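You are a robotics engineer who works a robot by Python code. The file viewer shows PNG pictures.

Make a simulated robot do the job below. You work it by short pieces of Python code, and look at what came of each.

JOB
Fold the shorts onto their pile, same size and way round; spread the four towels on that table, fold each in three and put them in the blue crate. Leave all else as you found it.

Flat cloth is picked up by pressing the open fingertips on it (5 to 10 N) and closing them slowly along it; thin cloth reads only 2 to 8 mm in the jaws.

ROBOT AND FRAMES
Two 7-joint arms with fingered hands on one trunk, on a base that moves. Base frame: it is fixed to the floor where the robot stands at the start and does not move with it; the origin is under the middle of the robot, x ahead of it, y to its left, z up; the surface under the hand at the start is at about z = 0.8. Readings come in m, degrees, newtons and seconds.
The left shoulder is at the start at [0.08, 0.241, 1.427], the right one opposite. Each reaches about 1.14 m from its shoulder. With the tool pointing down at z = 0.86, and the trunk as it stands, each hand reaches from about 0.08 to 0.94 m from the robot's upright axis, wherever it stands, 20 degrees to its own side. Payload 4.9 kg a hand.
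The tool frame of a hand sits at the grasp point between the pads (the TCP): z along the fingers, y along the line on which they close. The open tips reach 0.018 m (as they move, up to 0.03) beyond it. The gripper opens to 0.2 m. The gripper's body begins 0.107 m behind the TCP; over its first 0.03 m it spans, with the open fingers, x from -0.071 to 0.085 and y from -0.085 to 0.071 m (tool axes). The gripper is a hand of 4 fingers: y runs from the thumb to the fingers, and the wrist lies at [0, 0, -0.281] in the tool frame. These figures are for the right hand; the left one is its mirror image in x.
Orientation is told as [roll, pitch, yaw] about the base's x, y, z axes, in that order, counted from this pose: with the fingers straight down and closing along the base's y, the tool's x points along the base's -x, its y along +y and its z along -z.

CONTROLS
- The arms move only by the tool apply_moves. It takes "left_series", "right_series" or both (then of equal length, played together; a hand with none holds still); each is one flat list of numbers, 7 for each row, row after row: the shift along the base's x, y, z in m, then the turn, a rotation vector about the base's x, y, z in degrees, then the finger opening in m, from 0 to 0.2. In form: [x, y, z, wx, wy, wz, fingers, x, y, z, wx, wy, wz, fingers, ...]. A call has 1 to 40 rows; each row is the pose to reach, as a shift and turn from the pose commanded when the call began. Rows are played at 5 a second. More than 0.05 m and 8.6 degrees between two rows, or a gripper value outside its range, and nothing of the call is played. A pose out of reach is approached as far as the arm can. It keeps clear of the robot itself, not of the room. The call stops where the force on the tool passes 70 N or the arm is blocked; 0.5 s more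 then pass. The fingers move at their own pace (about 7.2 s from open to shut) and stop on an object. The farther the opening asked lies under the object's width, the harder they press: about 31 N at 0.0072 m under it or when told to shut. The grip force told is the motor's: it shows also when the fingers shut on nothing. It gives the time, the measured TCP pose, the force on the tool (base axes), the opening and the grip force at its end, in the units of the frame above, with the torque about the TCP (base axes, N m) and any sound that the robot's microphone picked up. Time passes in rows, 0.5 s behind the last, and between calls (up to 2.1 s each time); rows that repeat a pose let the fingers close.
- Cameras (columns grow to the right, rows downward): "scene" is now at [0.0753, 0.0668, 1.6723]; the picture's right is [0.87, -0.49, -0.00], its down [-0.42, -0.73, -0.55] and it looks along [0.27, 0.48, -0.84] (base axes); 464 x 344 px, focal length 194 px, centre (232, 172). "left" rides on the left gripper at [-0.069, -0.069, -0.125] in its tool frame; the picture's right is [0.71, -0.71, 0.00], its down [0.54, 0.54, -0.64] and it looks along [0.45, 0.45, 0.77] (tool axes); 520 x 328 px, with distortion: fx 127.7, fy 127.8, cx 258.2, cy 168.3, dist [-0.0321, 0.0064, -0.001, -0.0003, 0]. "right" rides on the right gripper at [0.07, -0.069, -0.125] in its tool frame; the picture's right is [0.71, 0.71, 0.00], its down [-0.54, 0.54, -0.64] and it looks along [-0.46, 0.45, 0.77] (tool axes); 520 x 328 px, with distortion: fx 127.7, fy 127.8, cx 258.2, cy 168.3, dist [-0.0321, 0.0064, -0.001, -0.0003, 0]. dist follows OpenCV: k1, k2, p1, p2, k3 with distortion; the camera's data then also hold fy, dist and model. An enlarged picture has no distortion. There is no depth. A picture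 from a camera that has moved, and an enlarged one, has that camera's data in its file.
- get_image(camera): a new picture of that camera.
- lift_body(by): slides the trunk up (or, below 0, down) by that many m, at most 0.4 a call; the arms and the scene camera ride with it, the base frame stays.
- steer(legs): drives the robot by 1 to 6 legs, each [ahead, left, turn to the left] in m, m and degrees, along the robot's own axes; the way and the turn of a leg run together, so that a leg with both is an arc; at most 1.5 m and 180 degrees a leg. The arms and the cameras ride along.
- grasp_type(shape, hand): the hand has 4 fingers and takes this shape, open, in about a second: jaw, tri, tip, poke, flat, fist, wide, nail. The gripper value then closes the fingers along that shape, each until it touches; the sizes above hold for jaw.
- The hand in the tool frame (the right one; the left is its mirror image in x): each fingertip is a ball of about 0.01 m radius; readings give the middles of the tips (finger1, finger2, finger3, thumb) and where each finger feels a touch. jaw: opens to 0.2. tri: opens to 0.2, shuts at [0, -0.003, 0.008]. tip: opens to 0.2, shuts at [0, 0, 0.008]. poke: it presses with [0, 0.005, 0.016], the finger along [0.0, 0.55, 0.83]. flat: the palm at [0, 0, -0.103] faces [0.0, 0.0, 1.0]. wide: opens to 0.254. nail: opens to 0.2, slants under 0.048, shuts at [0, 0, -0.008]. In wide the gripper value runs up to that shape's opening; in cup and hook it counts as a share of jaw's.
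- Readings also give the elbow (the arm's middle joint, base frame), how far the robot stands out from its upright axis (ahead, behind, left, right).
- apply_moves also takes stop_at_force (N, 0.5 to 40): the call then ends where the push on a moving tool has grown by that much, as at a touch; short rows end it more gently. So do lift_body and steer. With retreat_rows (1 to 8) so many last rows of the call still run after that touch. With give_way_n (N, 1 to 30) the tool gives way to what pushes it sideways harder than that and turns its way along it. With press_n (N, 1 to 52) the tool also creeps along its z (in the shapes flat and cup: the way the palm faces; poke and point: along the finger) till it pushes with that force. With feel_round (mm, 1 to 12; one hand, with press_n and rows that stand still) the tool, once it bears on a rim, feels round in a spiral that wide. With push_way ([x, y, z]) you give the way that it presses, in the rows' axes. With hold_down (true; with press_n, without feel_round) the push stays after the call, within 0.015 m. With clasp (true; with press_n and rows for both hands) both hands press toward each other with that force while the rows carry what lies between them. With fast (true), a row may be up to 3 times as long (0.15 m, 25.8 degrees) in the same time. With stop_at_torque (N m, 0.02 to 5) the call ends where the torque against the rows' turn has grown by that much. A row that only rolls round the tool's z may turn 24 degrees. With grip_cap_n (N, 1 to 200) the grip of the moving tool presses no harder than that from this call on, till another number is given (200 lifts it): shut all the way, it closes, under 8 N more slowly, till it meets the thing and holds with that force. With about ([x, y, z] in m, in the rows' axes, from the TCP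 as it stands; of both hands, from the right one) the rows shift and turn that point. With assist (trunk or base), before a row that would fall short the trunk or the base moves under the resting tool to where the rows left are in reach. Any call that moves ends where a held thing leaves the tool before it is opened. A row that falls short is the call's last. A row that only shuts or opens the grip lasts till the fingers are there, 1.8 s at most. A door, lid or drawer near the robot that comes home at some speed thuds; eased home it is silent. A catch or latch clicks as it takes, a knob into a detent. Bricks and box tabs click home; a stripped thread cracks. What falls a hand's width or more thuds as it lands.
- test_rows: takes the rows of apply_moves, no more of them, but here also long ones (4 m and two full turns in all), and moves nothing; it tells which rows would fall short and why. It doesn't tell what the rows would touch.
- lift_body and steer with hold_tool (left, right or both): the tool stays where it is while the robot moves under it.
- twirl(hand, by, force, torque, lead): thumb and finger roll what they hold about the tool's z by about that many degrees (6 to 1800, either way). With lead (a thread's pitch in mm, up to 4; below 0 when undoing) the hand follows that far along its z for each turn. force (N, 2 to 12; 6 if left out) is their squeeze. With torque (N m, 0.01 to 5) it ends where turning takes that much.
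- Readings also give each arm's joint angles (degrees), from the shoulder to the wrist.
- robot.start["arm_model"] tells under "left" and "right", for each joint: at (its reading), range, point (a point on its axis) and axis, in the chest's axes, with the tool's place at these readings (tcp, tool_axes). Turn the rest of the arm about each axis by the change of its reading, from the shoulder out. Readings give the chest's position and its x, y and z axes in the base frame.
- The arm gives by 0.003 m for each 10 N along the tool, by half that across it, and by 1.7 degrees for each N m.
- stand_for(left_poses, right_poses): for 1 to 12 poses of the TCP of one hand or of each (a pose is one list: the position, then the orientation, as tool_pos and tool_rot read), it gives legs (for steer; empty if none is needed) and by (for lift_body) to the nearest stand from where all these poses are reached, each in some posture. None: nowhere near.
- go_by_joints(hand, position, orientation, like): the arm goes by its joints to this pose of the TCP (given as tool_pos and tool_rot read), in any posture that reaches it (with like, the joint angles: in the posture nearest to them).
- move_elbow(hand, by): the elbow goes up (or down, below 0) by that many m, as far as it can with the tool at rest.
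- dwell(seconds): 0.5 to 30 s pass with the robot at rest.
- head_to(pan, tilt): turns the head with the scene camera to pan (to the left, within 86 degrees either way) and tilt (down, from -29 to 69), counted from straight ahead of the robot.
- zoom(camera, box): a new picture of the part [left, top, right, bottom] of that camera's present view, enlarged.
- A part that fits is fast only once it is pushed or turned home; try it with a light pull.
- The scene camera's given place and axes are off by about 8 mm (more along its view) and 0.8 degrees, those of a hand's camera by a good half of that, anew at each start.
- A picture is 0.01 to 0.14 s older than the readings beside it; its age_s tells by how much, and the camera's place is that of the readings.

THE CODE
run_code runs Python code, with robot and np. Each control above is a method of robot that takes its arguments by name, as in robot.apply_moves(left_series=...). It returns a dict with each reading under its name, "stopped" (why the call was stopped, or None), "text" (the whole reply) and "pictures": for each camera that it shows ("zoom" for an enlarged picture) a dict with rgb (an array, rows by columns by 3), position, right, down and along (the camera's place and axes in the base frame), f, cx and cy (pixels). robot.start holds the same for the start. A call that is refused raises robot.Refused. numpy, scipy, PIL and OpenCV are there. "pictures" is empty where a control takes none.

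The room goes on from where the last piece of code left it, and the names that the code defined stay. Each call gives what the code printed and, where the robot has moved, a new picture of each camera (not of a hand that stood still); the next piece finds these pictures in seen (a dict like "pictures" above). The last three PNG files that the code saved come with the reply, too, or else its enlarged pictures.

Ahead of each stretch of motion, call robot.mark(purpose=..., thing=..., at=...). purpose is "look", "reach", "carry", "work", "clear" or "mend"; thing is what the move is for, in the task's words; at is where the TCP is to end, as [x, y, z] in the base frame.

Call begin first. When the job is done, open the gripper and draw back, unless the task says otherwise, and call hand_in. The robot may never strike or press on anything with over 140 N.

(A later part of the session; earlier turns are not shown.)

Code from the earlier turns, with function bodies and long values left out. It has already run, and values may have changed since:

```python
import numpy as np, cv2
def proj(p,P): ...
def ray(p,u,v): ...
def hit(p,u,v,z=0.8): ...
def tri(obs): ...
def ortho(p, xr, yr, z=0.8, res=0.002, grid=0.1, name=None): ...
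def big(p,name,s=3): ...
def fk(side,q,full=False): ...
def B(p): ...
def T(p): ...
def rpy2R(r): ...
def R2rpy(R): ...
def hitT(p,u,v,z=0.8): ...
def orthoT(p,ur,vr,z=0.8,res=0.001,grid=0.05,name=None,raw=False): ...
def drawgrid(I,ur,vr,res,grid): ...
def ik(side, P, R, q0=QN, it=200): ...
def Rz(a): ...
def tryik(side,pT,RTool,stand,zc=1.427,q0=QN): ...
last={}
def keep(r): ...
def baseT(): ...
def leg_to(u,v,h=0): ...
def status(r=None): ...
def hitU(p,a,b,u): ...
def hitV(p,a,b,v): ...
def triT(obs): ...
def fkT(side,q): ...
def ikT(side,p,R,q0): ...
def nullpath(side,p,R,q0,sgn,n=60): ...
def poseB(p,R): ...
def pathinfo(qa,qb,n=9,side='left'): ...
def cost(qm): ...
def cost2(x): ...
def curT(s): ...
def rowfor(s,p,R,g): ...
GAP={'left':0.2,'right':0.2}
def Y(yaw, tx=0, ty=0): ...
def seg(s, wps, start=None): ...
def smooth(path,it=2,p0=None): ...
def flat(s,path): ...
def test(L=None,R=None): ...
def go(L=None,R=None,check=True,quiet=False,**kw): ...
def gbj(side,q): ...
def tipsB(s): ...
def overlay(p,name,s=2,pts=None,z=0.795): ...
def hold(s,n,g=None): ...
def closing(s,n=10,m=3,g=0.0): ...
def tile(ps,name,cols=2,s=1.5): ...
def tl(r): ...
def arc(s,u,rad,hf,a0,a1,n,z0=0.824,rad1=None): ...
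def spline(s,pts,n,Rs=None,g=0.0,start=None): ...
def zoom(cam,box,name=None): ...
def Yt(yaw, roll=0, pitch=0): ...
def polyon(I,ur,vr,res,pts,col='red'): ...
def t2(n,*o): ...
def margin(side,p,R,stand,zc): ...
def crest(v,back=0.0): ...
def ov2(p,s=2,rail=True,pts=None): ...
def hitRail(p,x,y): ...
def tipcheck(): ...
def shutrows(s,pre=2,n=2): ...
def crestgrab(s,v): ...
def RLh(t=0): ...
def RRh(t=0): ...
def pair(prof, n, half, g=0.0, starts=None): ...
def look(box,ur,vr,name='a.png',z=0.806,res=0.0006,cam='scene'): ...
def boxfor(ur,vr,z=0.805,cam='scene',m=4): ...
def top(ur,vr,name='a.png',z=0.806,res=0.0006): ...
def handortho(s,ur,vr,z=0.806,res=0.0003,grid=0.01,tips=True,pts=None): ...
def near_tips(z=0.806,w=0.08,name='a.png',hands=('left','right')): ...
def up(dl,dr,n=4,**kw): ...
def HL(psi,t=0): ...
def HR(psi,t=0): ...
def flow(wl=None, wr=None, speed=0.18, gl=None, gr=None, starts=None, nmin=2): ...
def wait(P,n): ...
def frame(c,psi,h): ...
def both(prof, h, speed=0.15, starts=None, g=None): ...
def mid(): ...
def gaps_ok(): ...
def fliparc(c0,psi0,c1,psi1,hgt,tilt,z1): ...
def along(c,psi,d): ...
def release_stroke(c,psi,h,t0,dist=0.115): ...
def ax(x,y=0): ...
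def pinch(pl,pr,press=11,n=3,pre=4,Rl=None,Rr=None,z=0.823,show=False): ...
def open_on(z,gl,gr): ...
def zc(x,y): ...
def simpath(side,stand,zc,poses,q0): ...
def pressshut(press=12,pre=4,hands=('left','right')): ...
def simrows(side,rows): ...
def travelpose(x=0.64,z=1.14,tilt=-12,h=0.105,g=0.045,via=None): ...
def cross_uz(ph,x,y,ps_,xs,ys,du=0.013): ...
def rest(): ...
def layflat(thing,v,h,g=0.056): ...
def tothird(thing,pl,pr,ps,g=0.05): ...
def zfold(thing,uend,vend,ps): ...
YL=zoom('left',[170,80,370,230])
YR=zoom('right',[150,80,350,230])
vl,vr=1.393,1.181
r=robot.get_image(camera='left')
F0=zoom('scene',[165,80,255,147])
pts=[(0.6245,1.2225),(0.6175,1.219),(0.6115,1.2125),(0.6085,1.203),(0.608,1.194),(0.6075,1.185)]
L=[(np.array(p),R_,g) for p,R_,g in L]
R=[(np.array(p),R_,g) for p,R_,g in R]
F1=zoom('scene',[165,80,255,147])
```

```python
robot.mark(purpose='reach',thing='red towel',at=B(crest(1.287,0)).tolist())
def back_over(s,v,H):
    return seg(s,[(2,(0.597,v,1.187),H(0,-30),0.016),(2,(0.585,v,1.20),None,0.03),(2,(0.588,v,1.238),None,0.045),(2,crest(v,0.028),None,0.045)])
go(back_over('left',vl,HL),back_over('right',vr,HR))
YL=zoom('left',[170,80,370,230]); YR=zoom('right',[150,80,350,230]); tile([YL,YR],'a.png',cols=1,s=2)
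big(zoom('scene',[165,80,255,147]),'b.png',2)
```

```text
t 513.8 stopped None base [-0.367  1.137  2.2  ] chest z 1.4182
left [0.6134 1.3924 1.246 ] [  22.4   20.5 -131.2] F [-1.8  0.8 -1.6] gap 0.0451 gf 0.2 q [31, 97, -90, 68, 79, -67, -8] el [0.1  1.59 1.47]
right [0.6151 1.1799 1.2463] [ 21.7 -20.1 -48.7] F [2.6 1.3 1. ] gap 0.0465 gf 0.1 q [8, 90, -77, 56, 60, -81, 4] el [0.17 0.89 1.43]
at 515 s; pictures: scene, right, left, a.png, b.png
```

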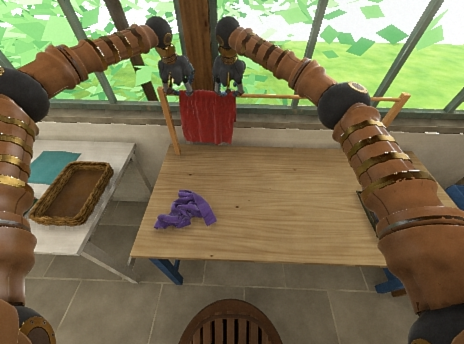

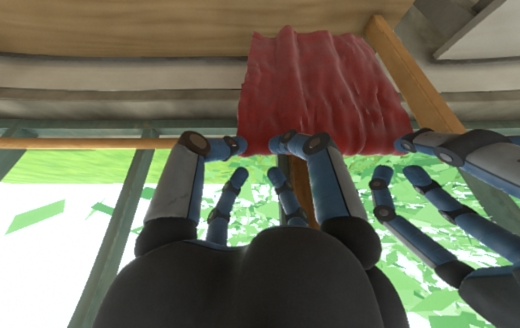

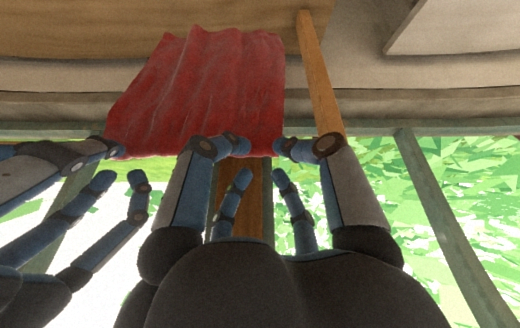

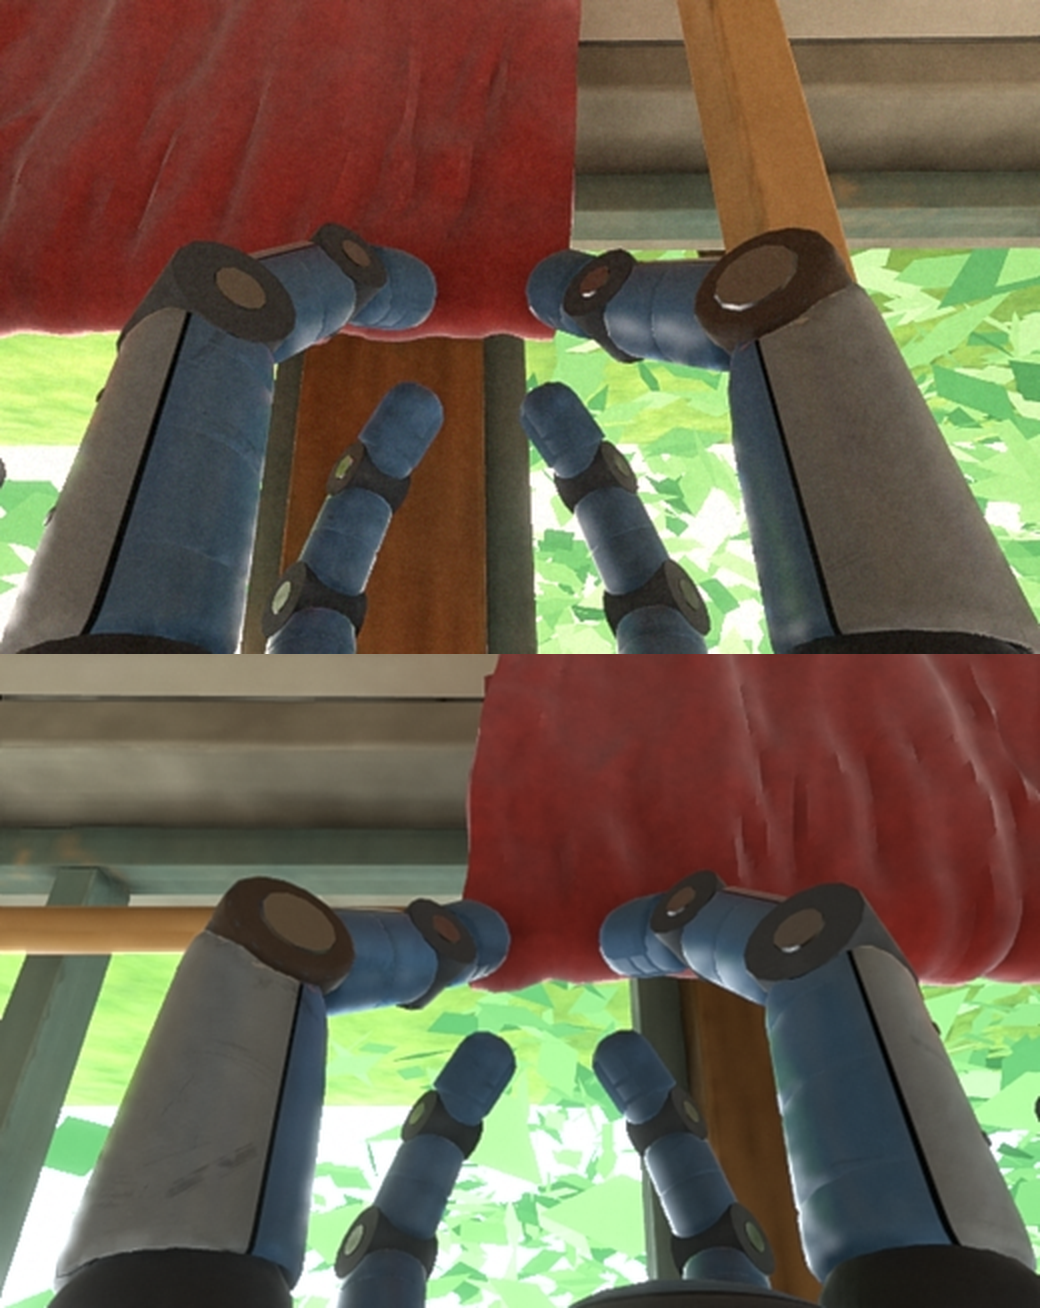

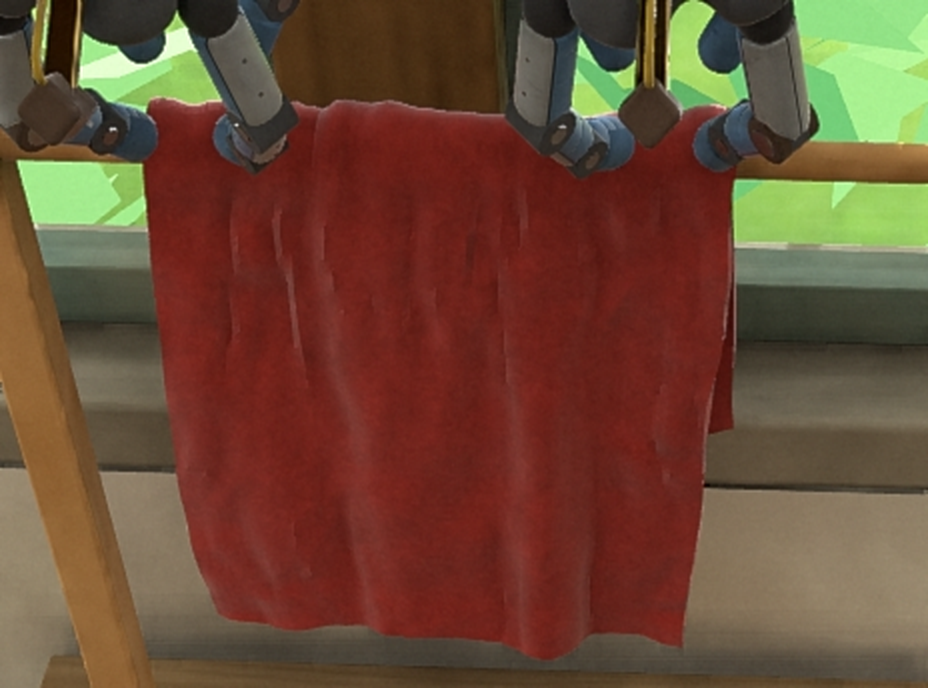

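```python
vl,vr=1.389,1.179
L=seg('left',[(3,crest(vl,-0.017),HL(0,-30),0.046)]); R=seg('right',[(3,crest(vr,-0.017),HR(0,-30),0.046)])
go(L,R)
backs=[-0.017,-0.0165,-0.014,-0.0105,-0.0075,-0.005,-0.003,-0.0015,0,0.001,0.002]
L=[(crest(vl,b),HL(0,-30),0.0) for b in backs]; R=[(crest(vr,b),HR(0,-30),0.0) for b in backs]
go(L,R,grip_cap_n=9)
tile([zoom('left',[225,130,305,180]),zoom('right',[215,130,295,180]),zoom('right',[370,125,450,175]),zoom('left',[70,125,150,175])],'a.png',cols=2,s=1.4)
```

```text
t 516.4 stopped None base [-0.367  1.137  2.2  ] chest z 1.4182
left [0.6321 1.3899 1.2107] [  22.    20.8 -130.8] F [-1.5  1.6  0. ] gap 0.0462 gf 0.1 q [28, 95, -92, 63, 78, -65, -9] el [0.11 1.57 1.45]
right [0.6321 1.1796 1.2102] [ 22.3 -20.8 -48.9] F [2.5 1.4 0.9] gap 0.047 gf 0.0 q [6, 88, -78, 52, 58, -77, 3] el [0.17 0.91 1.41]
t 519.0 stopped None base [-0.367  1.137  2.2  ] chest z 1.4182
left [0.6239 1.3881 1.2264] [  22.    20.8 -130.8] F [-0.5 -0.1 -3. ] gap 0.0227 gf 8.9 q [30, 96, -91, 65, 78, -66, -8] el [0.11 1.58 1.46]
right [0.6244 1.1787 1.2276] [ 22.4 -20.9 -49.5] F [2.4 1.9 3.3] gap 0.0218 gf 9.3 q [7, 88, -77, 54, 58, -79, 4] el [0.17 0.9  1.41]
at 520 s; pictures: scene, right, left, a.png
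```

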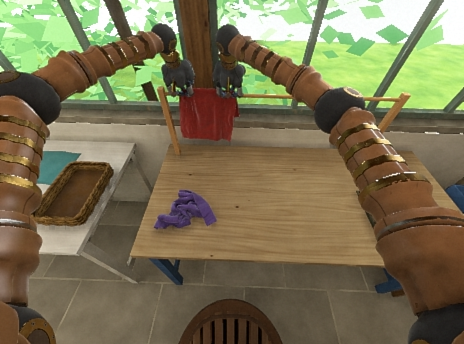

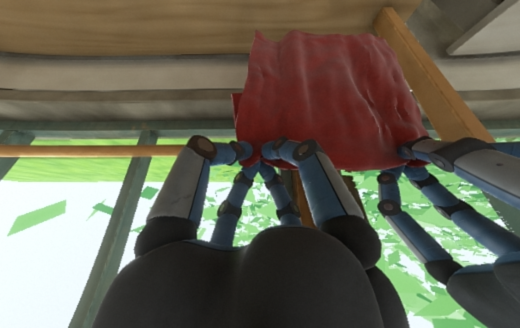

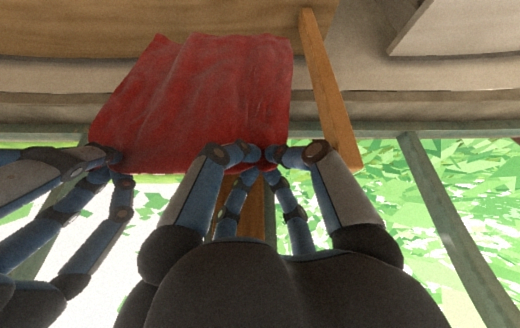

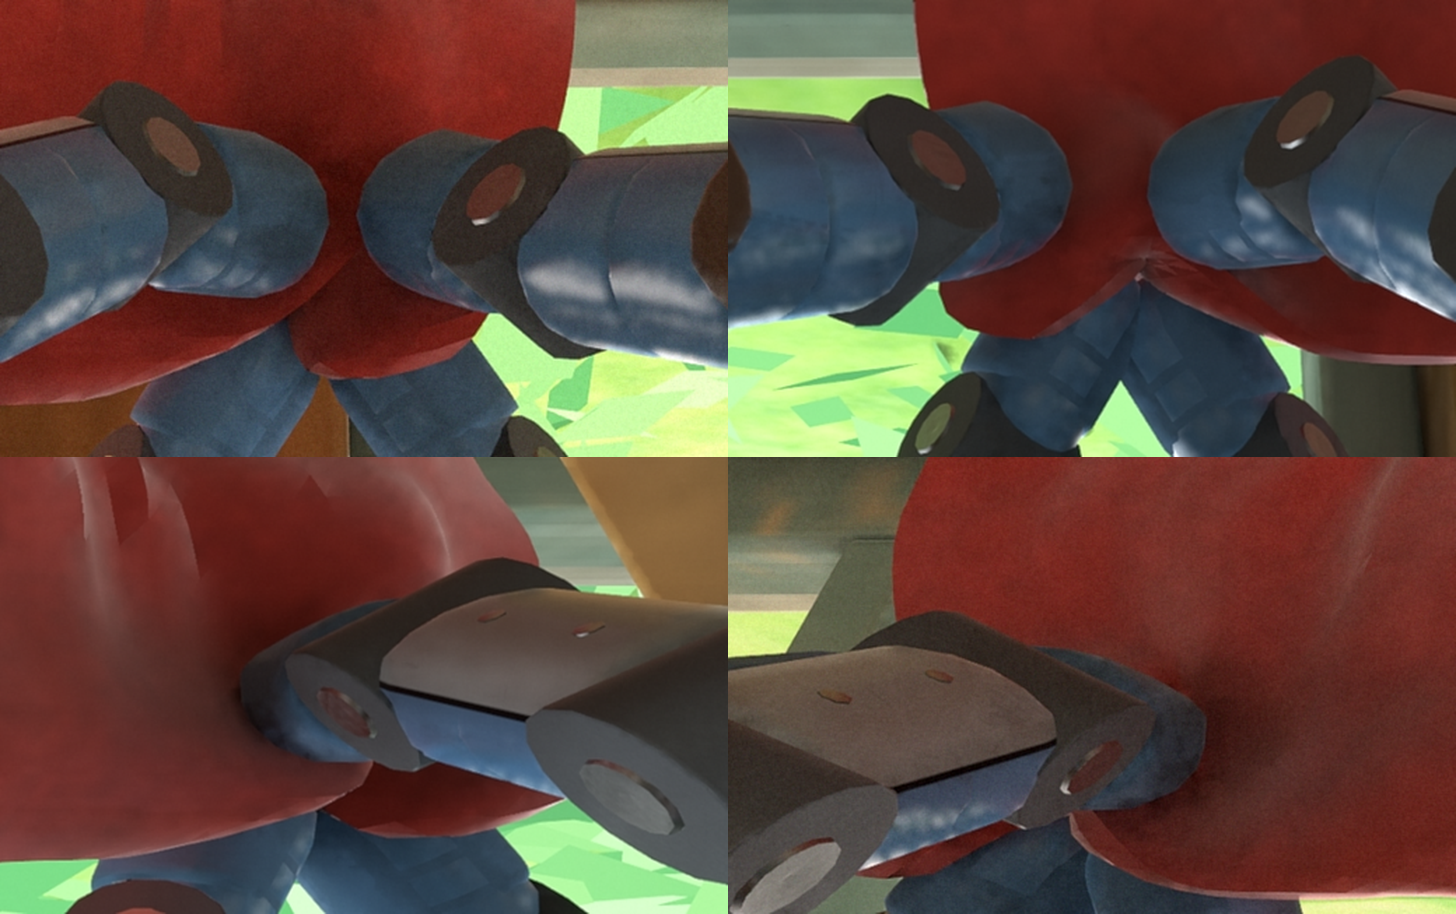

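```python
status()
from PIL import Image
ims=[Image.fromarray(robot.get_image(camera=c)['pictures'][c]['rgb']) for c in ('scene','left','right')]
ims[0].resize((928,688)).save('s.png'); ims[1].resize((1040,656)).save('l.png'); ims[2].resize((1040,656)).save('r.png')
```

```text
t 519.0 stopped None base [-0.367  1.137  2.2  ] chest z 1.4182
left [0.6239 1.3881 1.2264] [  22.    20.8 -130.8] F [-0.5 -0.1 -3. ] gap 0.0227 gf 8.9 q [30, 96, -91, 65, 78, -66, -8] el [0.11 1.58 1.46]
right [0.6244 1.1787 1.2276] [ 22.4 -20.9 -49.5] F [2.4 1.9 3.3] gap 0.0218 gf 9.3 q [7, 88, -77, 54, 58, -79, 4] el [0.17 0.9  1.41]
at 521 s; pictures: s.png, l.png, r.png
```

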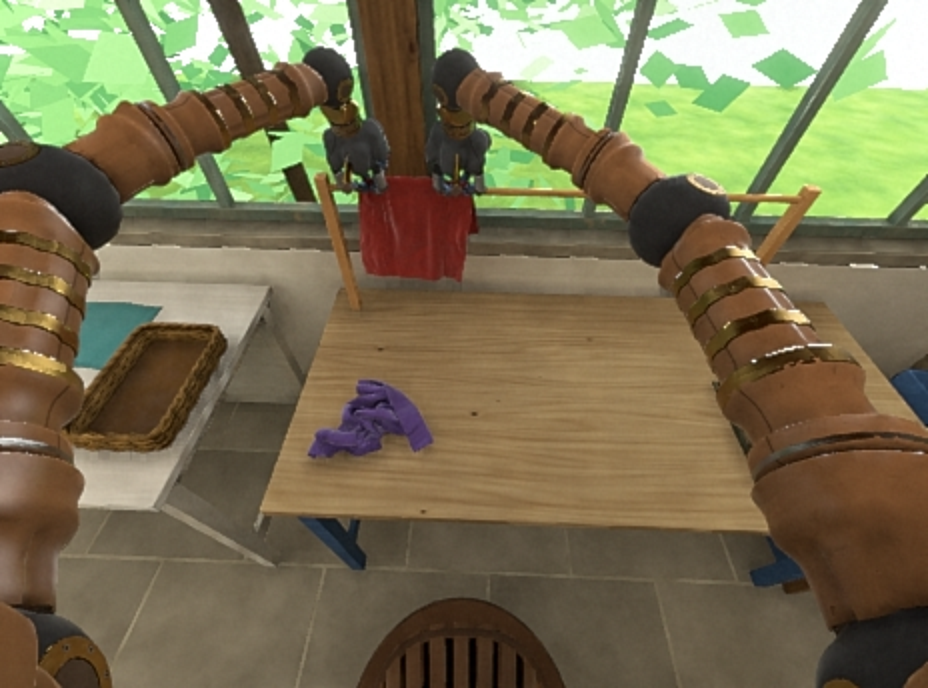

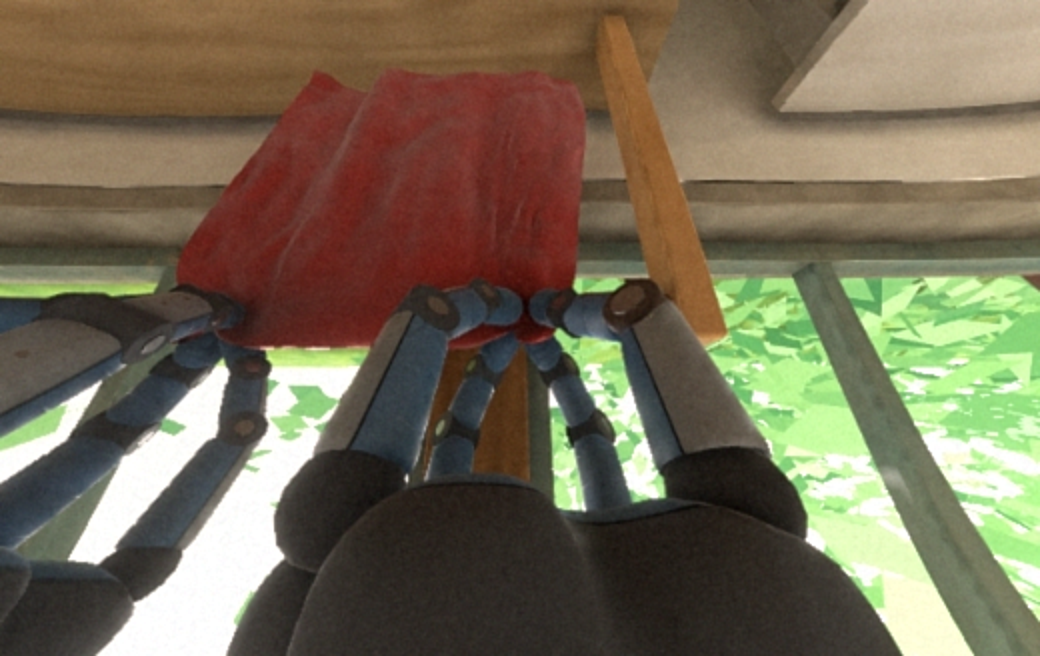

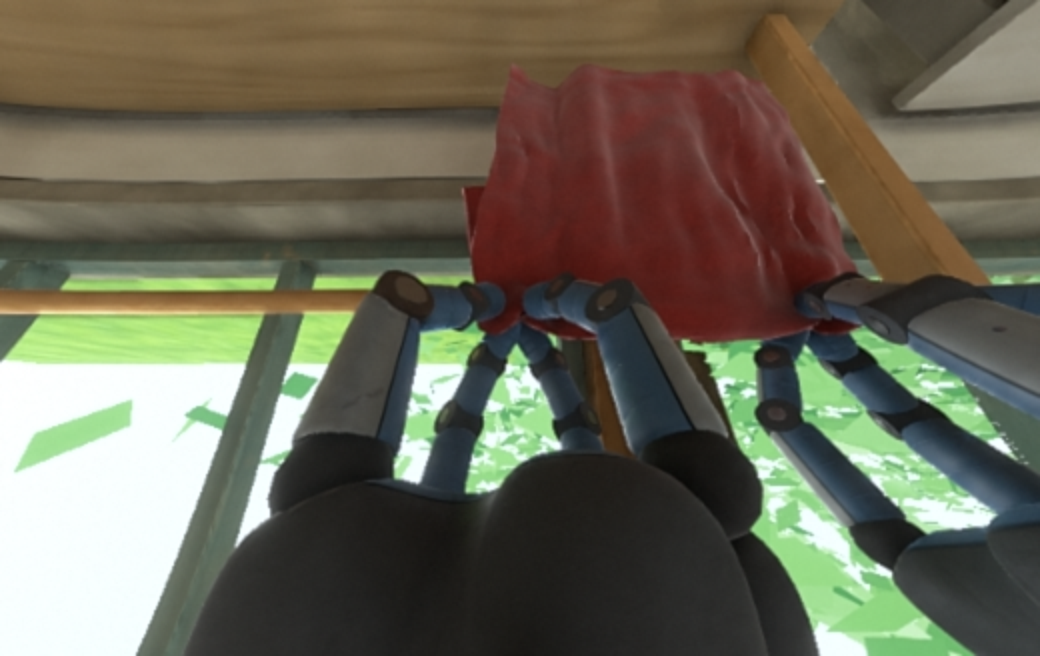

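```python
print(GAP, mid())
m,ps,h=mid()
print(crest(m[1],0.04), crest(m[1],0.0))
```

```text
{'left': 0.0, 'right': 0.0} (array([0.62412628, 1.28341406, 1.227     ]), np.float64(0.12750829261809862), np.float64(0.10470721083096424))
[0.604      1.28341406 1.25964102] [0.624      1.28341406 1.225     ]
at 521 s; pictures: none, as the robot has not moved
```

```python
m,ps,h=mid()
prof=[(0.604,m[1],1.26,0,-30),(0.50,1.255,1.32,0,-30),(0.36,1.14,1.30,0,-27),(0.225,1.02,1.205,0,-18),(0.145,0.98,1.14,0,-8)]
L,R=both(prof,h-0.001,speed=0.17)
print(len(L),test(L,R))
robot.mark(purpose='carry',thing='red towel',at=B([0.145,0.98,1.14]).tolist())
go(L,R,grip_cap_n=200)
```

```text
21 True
t 525.8 stopped None base [-0.367  1.137  2.2  ] chest z 1.4193
left [0.1441 1.0812 1.1408] [   6.     5.7 -134.6] F [ 1.  -1.1  0. ] gap 0.0224 gf 31.0 q [18, 99, -96, 122, 86, -82, 58] el [0.14 1.49 1.48]
right [0.1427 0.8745 1.1384] [  5.9  -5.5 -45. ] F [0.6 3.  0.9] gap 0.0216 gf 31.1 q [70, 82, -86, 140, 80, -96, 24] el [-0.08  0.5   1.36]
at 526 s; pictures: scene, right, left
```

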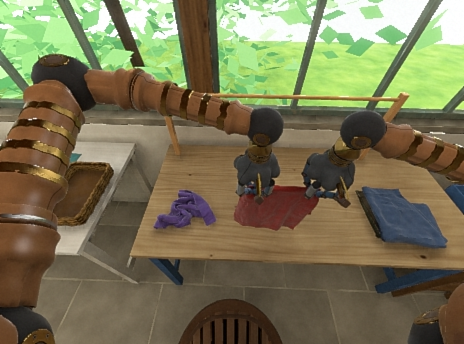

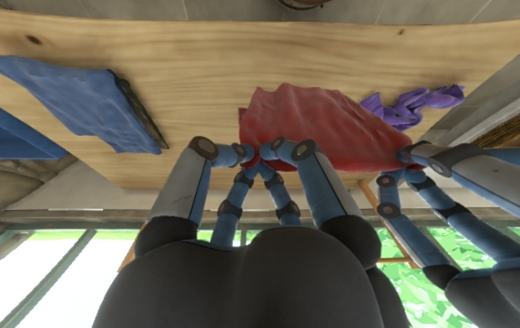

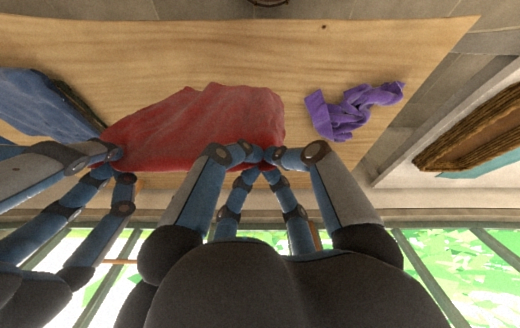

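```python
pL=zoom('left',[170,50,300,170]); pR=zoom('right',[215,50,345,170]); pS=zoom('scene',[220,160,340,250])
tile([pL,pR,pS],'a.png',cols=2,s=1)
print(pL['rgb'].shape,pR['rgb'].shape,pS['rgb'].shape)
pPur=zoom('left',[295,60,415,156]); big(pPur,'b.png',2)
handortho('left',(0.05,0.42),(1.18,1.58),z=0.81,res=0.0004,grid=0.02,tips=False).save('c.png')
```

```text
(327, 520, 3) (327, 520, 3) (344, 464, 3)
at 528 s; pictures: a.png, b.png, c.png
```

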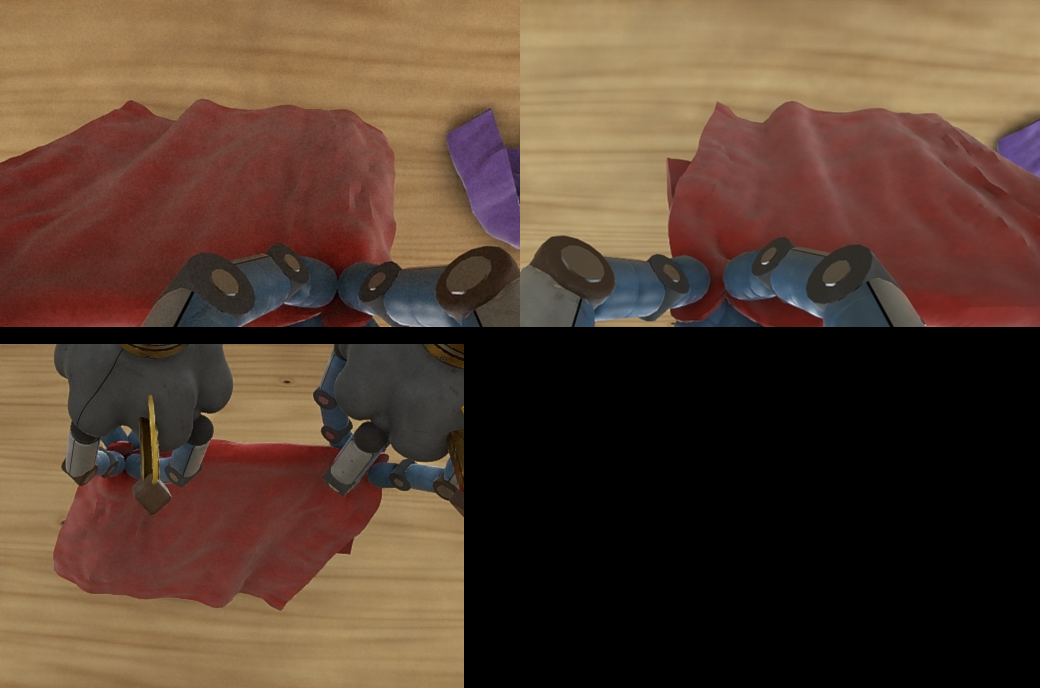

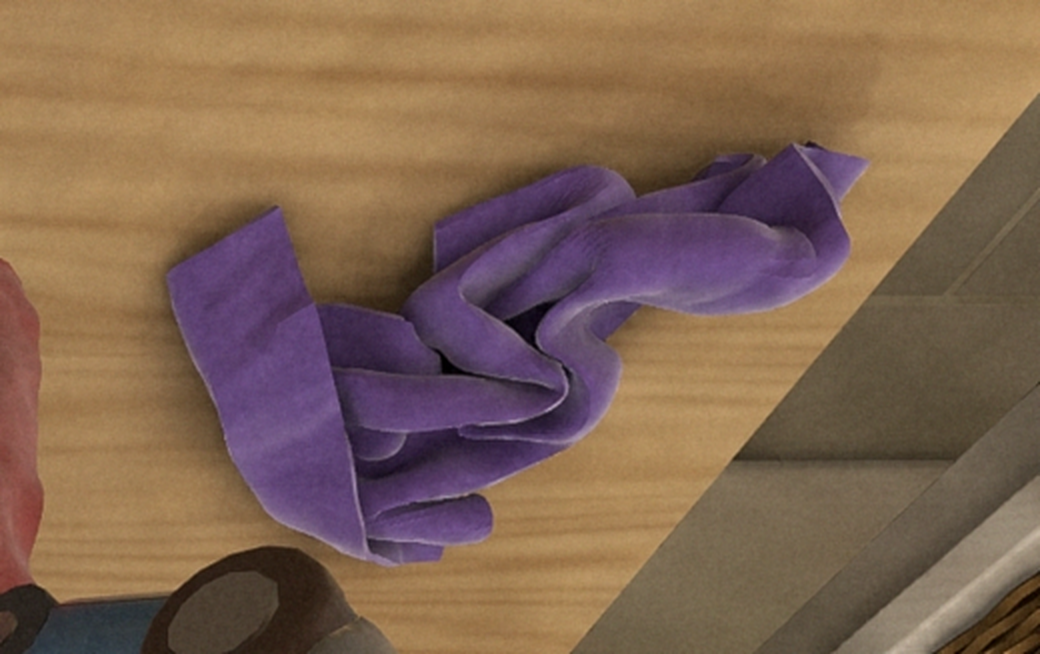

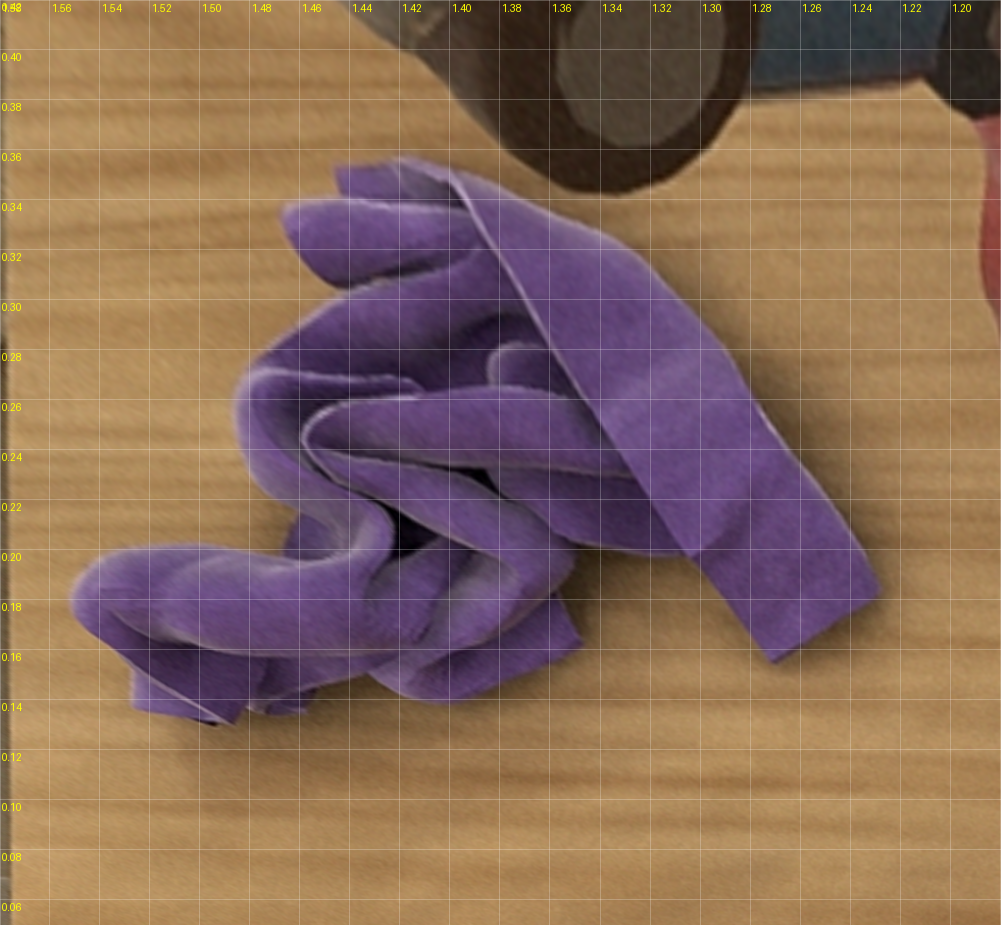

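```python
print(triT([(pL,131,101),(pR,198,102)]), triT([(pL,131,101),(pR,198,102),(pS,282,266)]))
print(triT([(pL,201,99),(pR,272,101)]))
print(triT([(pR,147,157),(pS,352,210)]))
print(triT([(pL,345,110),(pR,412,113)]))
```

```text
(array([0.1406, 0.8744, 0.8324]), array([0.0018, 0.0018])) (array([0.1397, 0.8716, 0.82  ]), array([0.0063, 0.0036, 0.0082]))
(array([0.1372, 0.952 , 0.8392]), array([0.0014, 0.0014]))
(array([0.1427, 0.8294, 0.9524]), array([0.0048, 0.0048]))
(array([0.1468, 1.1032, 0.8414]), array([0.0009, 0.0009]))
at 528 s; pictures: none, as the robot has not moved
```

```python
m,ps,h=mid()
L,R=both([(0.165,0.98,1.088,0,-2),(0.24,0.98,1.005,0,0),(0.33,0.98,0.915,0,0),(0.40,0.98,0.855,0,0),(0.44,0.98,0.833,0,0)],h,speed=0.16)
L+=[(L[-1][0],L[-1][1],0.052)]; R+=[(R[-1][0],R[-1][1],0.052)]
robot.mark(purpose='carry',thing='red towel',at=B([0.44,0.98,0.833]).tolist())
go(L,R)
top((0.0,0.6),(0.7,1.3),'a.png')
```

```text
t 532.7 stopped None base [-0.367  1.137  2.2  ] chest z 1.4183
left [0.4407 1.0861 0.832 ] [ 1.00e-01 -4.00e-01 -1.35e+02] F [-0.8 -0.4  0.7] gap 0.0518 gf 0.0 q [-5, 72, -102, 38, 88, -68, -2] el [0.13 1.32 1.27]
right [0.4416 0.8791 0.8335] [  0.    0.  -45.3] F [1.  1.3 0.9] gap 0.0515 gf 0.0 q [37, 67, -97, 64, 72, -74, -12] el [0.08 0.7  1.24]
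at 533 s; pictures: scene, right, left, a.png
```

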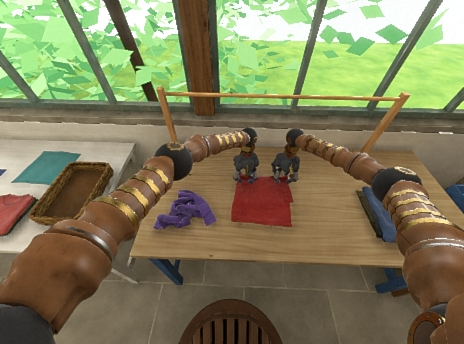

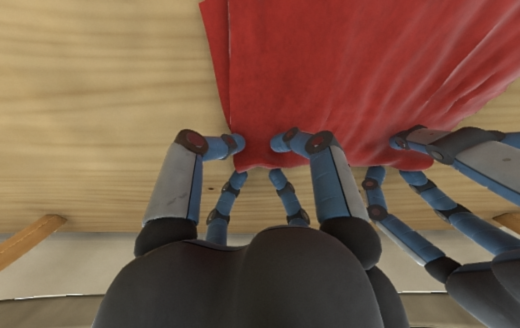

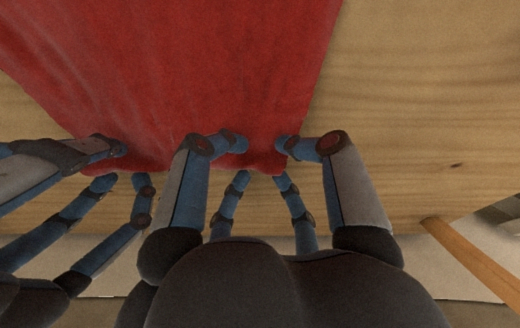

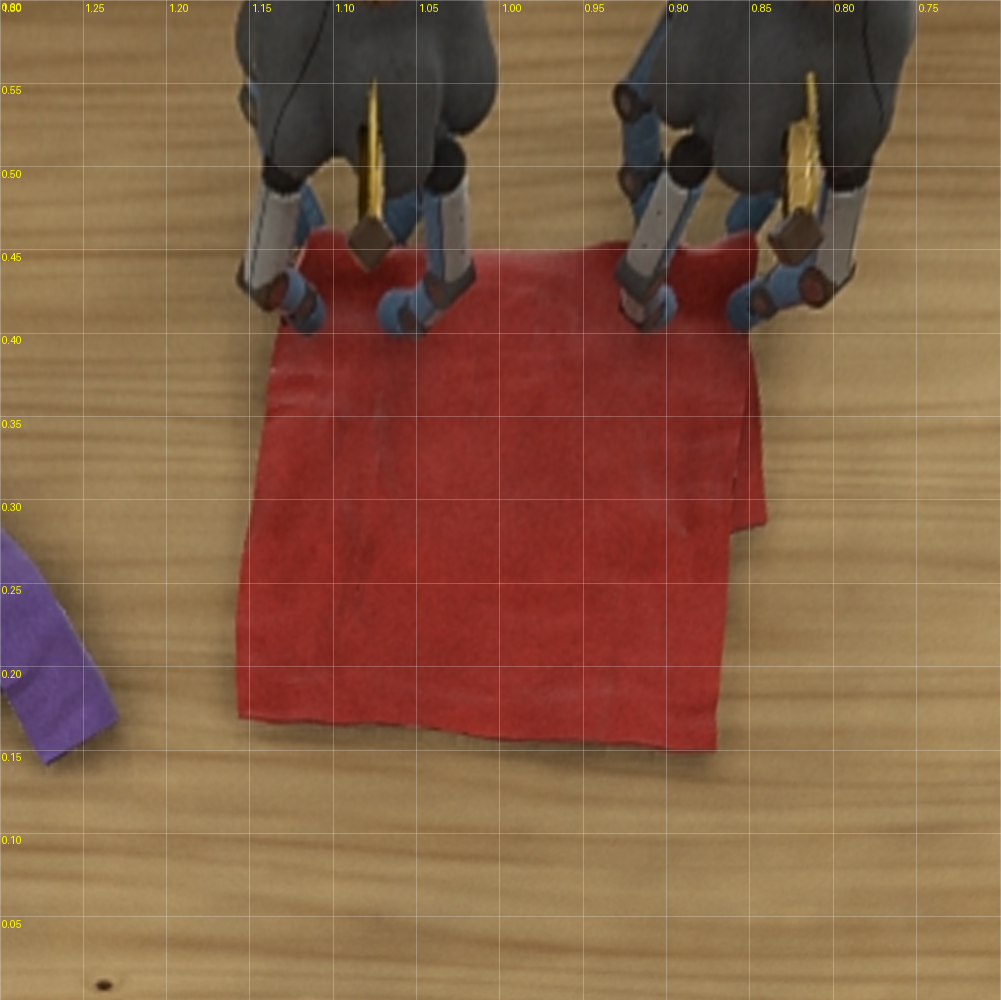

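```python
pl=(0.219,1.117); pr=(0.204,0.906); ps=-4
robot.mark(purpose='reach',thing='red towel',at=B([0.212,1.01,0.823]).tolist())
a,b=curT('left')[0],curT('right')[0]
L,R=flow([((a[0]-0.004,a[1],0.868),HL(0)),(((a[0]+pl[0])/2,(a[1]+pl[1])/2,0.895),HL(ps/2)),((pl[0],pl[1],0.856),HL(ps))],[((b[0]-0.004,b[1],0.868),HR(0)),(((b[0]+pr[0])/2,(b[1]+pr[1])/2,0.895),HR(ps/2)),((pr[0],pr[1],0.856),HR(ps))],speed=0.2,gl=0.052,gr=0.052)
go(L,R)
near_tips()
```

```text
t 535.7 stopped None base [-0.367  1.137  2.2  ] chest z 1.4172
left [0.2184 1.1171 0.8565] [  -0.4    0.  -138.9] F [ 0.9 -0.9  0.4] gap 0.0518 gf 0.1 q [17, 78, -115, 96, 74, -68, 34] el [0.13 1.49 1.31]
right [0.2043 0.9054 0.8565] [ -0.4   0.1 -48.8] F [-0.4  0.7  0.2] gap 0.0515 gf 0.0 q [61, 65, -110, 112, 59, -82, 18] el [-0.04  0.58  1.22]
at 536 s; pictures: scene, right, left, a.png
```

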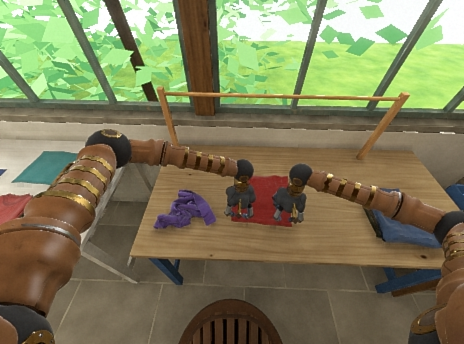

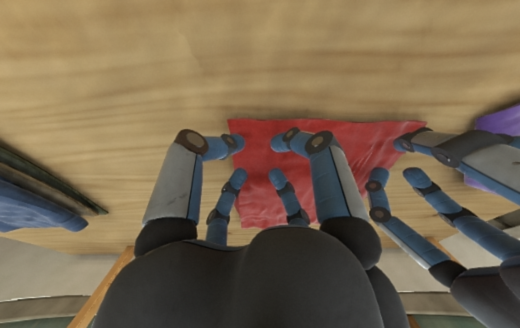

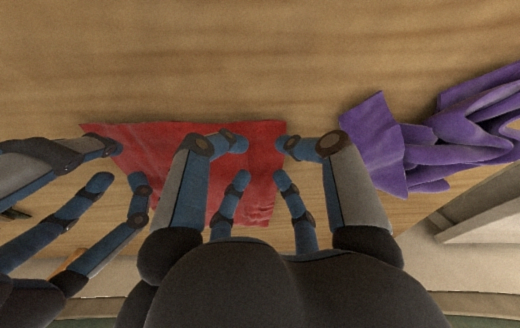

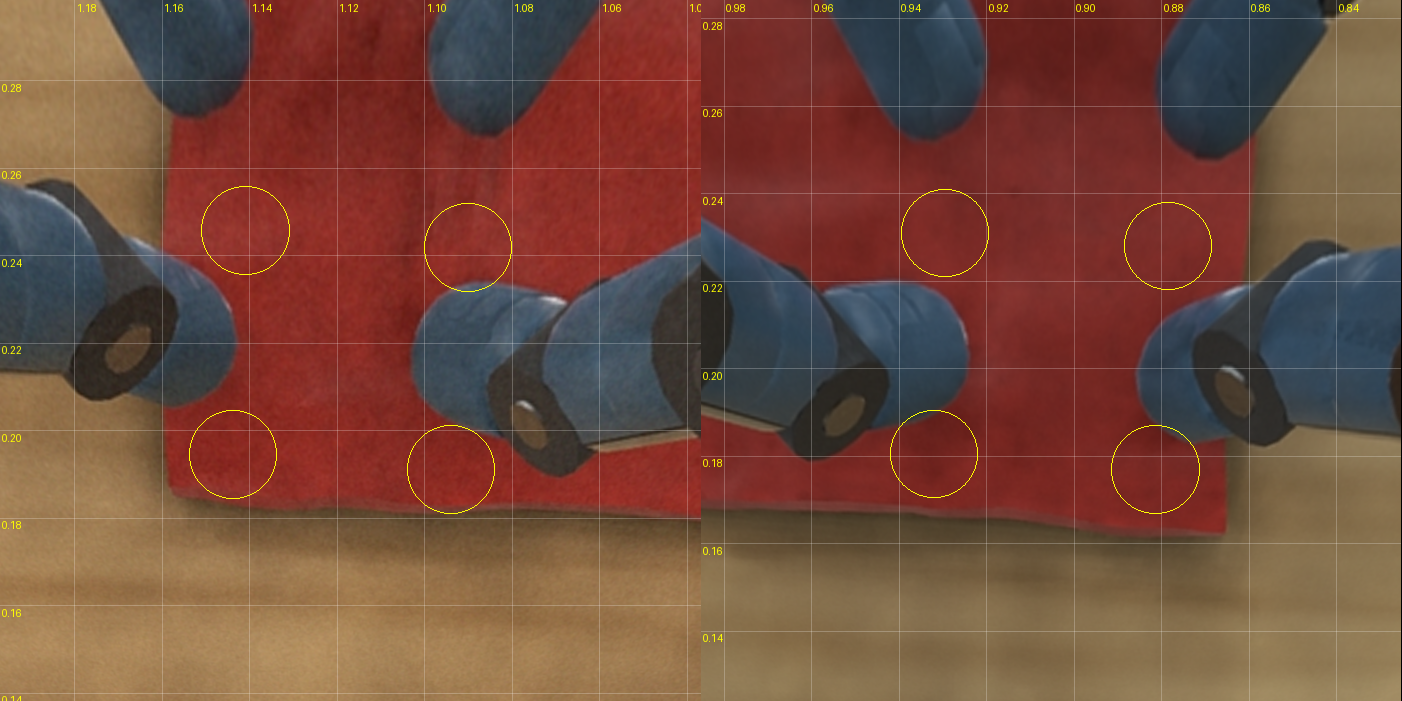

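```python
robot.mark(purpose='reach',thing='red towel',at=B([0.213,1.01,0.822]).tolist())
pinch((0.222,1.119),(0.205,0.904),press=11,Rl=HL(-3),Rr=HR(-4),z=0.824,n=2,pre=3)
```

```text
t 541.0 stopped None base [-0.367  1.137  2.2  ] chest z 1.4185
left [0.2221 1.1184 0.8211] [ 3.000e-01  1.000e-01 -1.383e+02] F [ 0.2 -1.6  5.1] gap 0.0146 gf 31.7 q [16, 75, -116, 93, 72, -65, 34] el [0.12 1.48 1.29]
right [0.2052 0.9044 0.8208] [  0.2   0.1 -48.9] F [1.6 3.1 7.6] gap 0.0132 gf 30.8 q [61, 63, -112, 108, 56, -79, 16] el [-0.04  0.58  1.2 ]
at 541 s; pictures: scene, right, left
```

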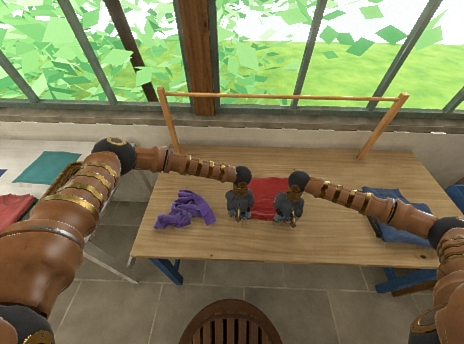

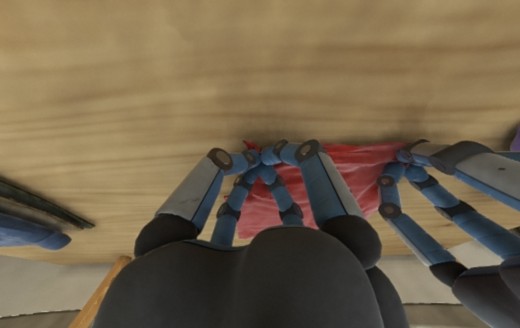

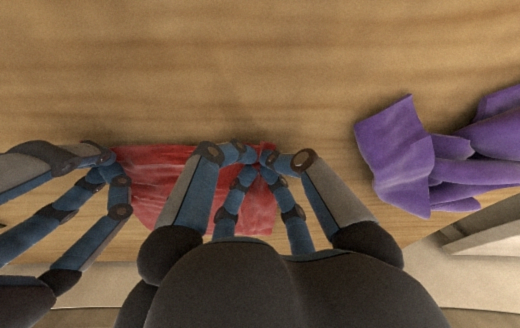

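```python
m,ps,h=mid()
L,R=both([(0.216,1.01,0.87,-3,-2,0.104),(0.28,1.0,1.07,0,-18),(0.43,0.99,1.24,0,-31),(0.545,0.99,1.32,0,-38)],0.101,speed=0.18)
robot.mark(purpose='work',thing='red towel',at=B([0.545,0.99,1.32]).tolist())
go(L,R)
p=zoom('scene',[190,40,350,200]); big(p,'a.png',2)
```

```text
t 545.4 stopped None base [-0.367  1.137  2.2  ] chest z 1.4179
left [0.5457 1.0919 1.3178] [  29.    25.7 -128.1] F [-2.4  1.2 -1.9] gap 0.0143 gf 31.2 q [11, 106, -94, 76, 71, -73, 23] el [0.14 1.44 1.54]
right [0.5449 0.8885 1.3178] [ 28.9 -25.6 -51.8] F [2.1 0.7 0.7] gap 0.0126 gf 31.1 q [46, 91, -75, 93, 64, -79, 3] el [0.07 0.62 1.44]
at 546 s; pictures: scene, right, left, a.png
```

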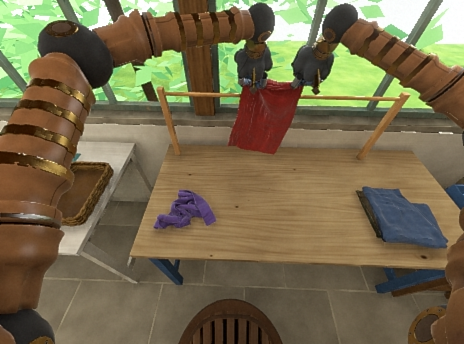

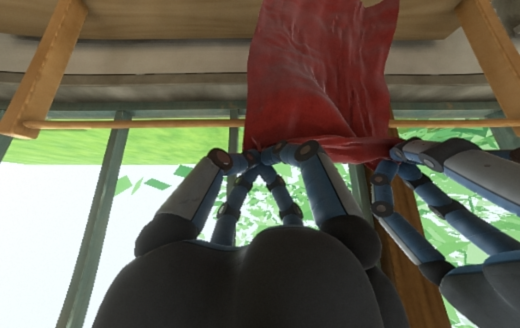

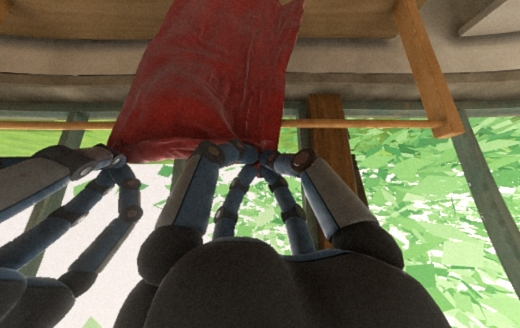

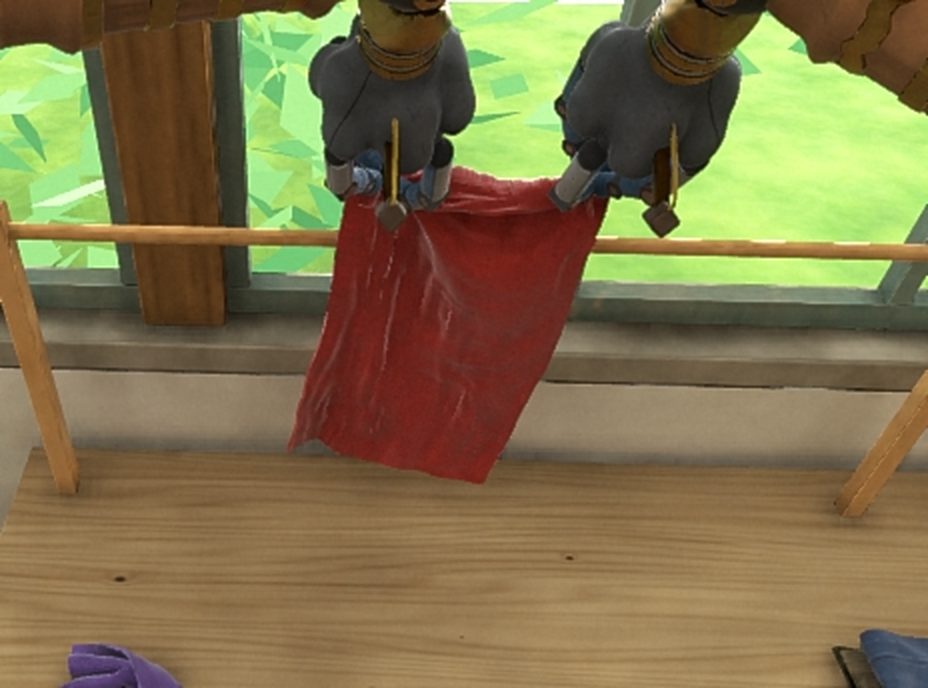

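```python
layflat('red towel',0.99,0.101)
top((-0.02,0.62),(0.68,1.32),'a.png',res=0.00064)
```

```text
t 550.8 stopped None base [-0.367  1.137  2.2  ] chest z 1.4177
left [0.0897 1.0907 0.8261] [-1.000e-01  0.000e+00 -1.352e+02] F [0.2 0.5 1.3] gap 0.0557 gf 0.1 q [16, 73, -119, 109, 63, -70, 55] el [0.12 1.47 1.27]
right [0.0898 0.8898 0.8259] [ -0.1  -0.3 -45.1] F [1.5 0.1 0.4] gap 0.0563 gf 0.1 q [73, 64, -123, 124, 49, -81, 20] el [-0.12  0.54  1.2 ]
at 551 s; pictures: scene, right, left, a.png
```

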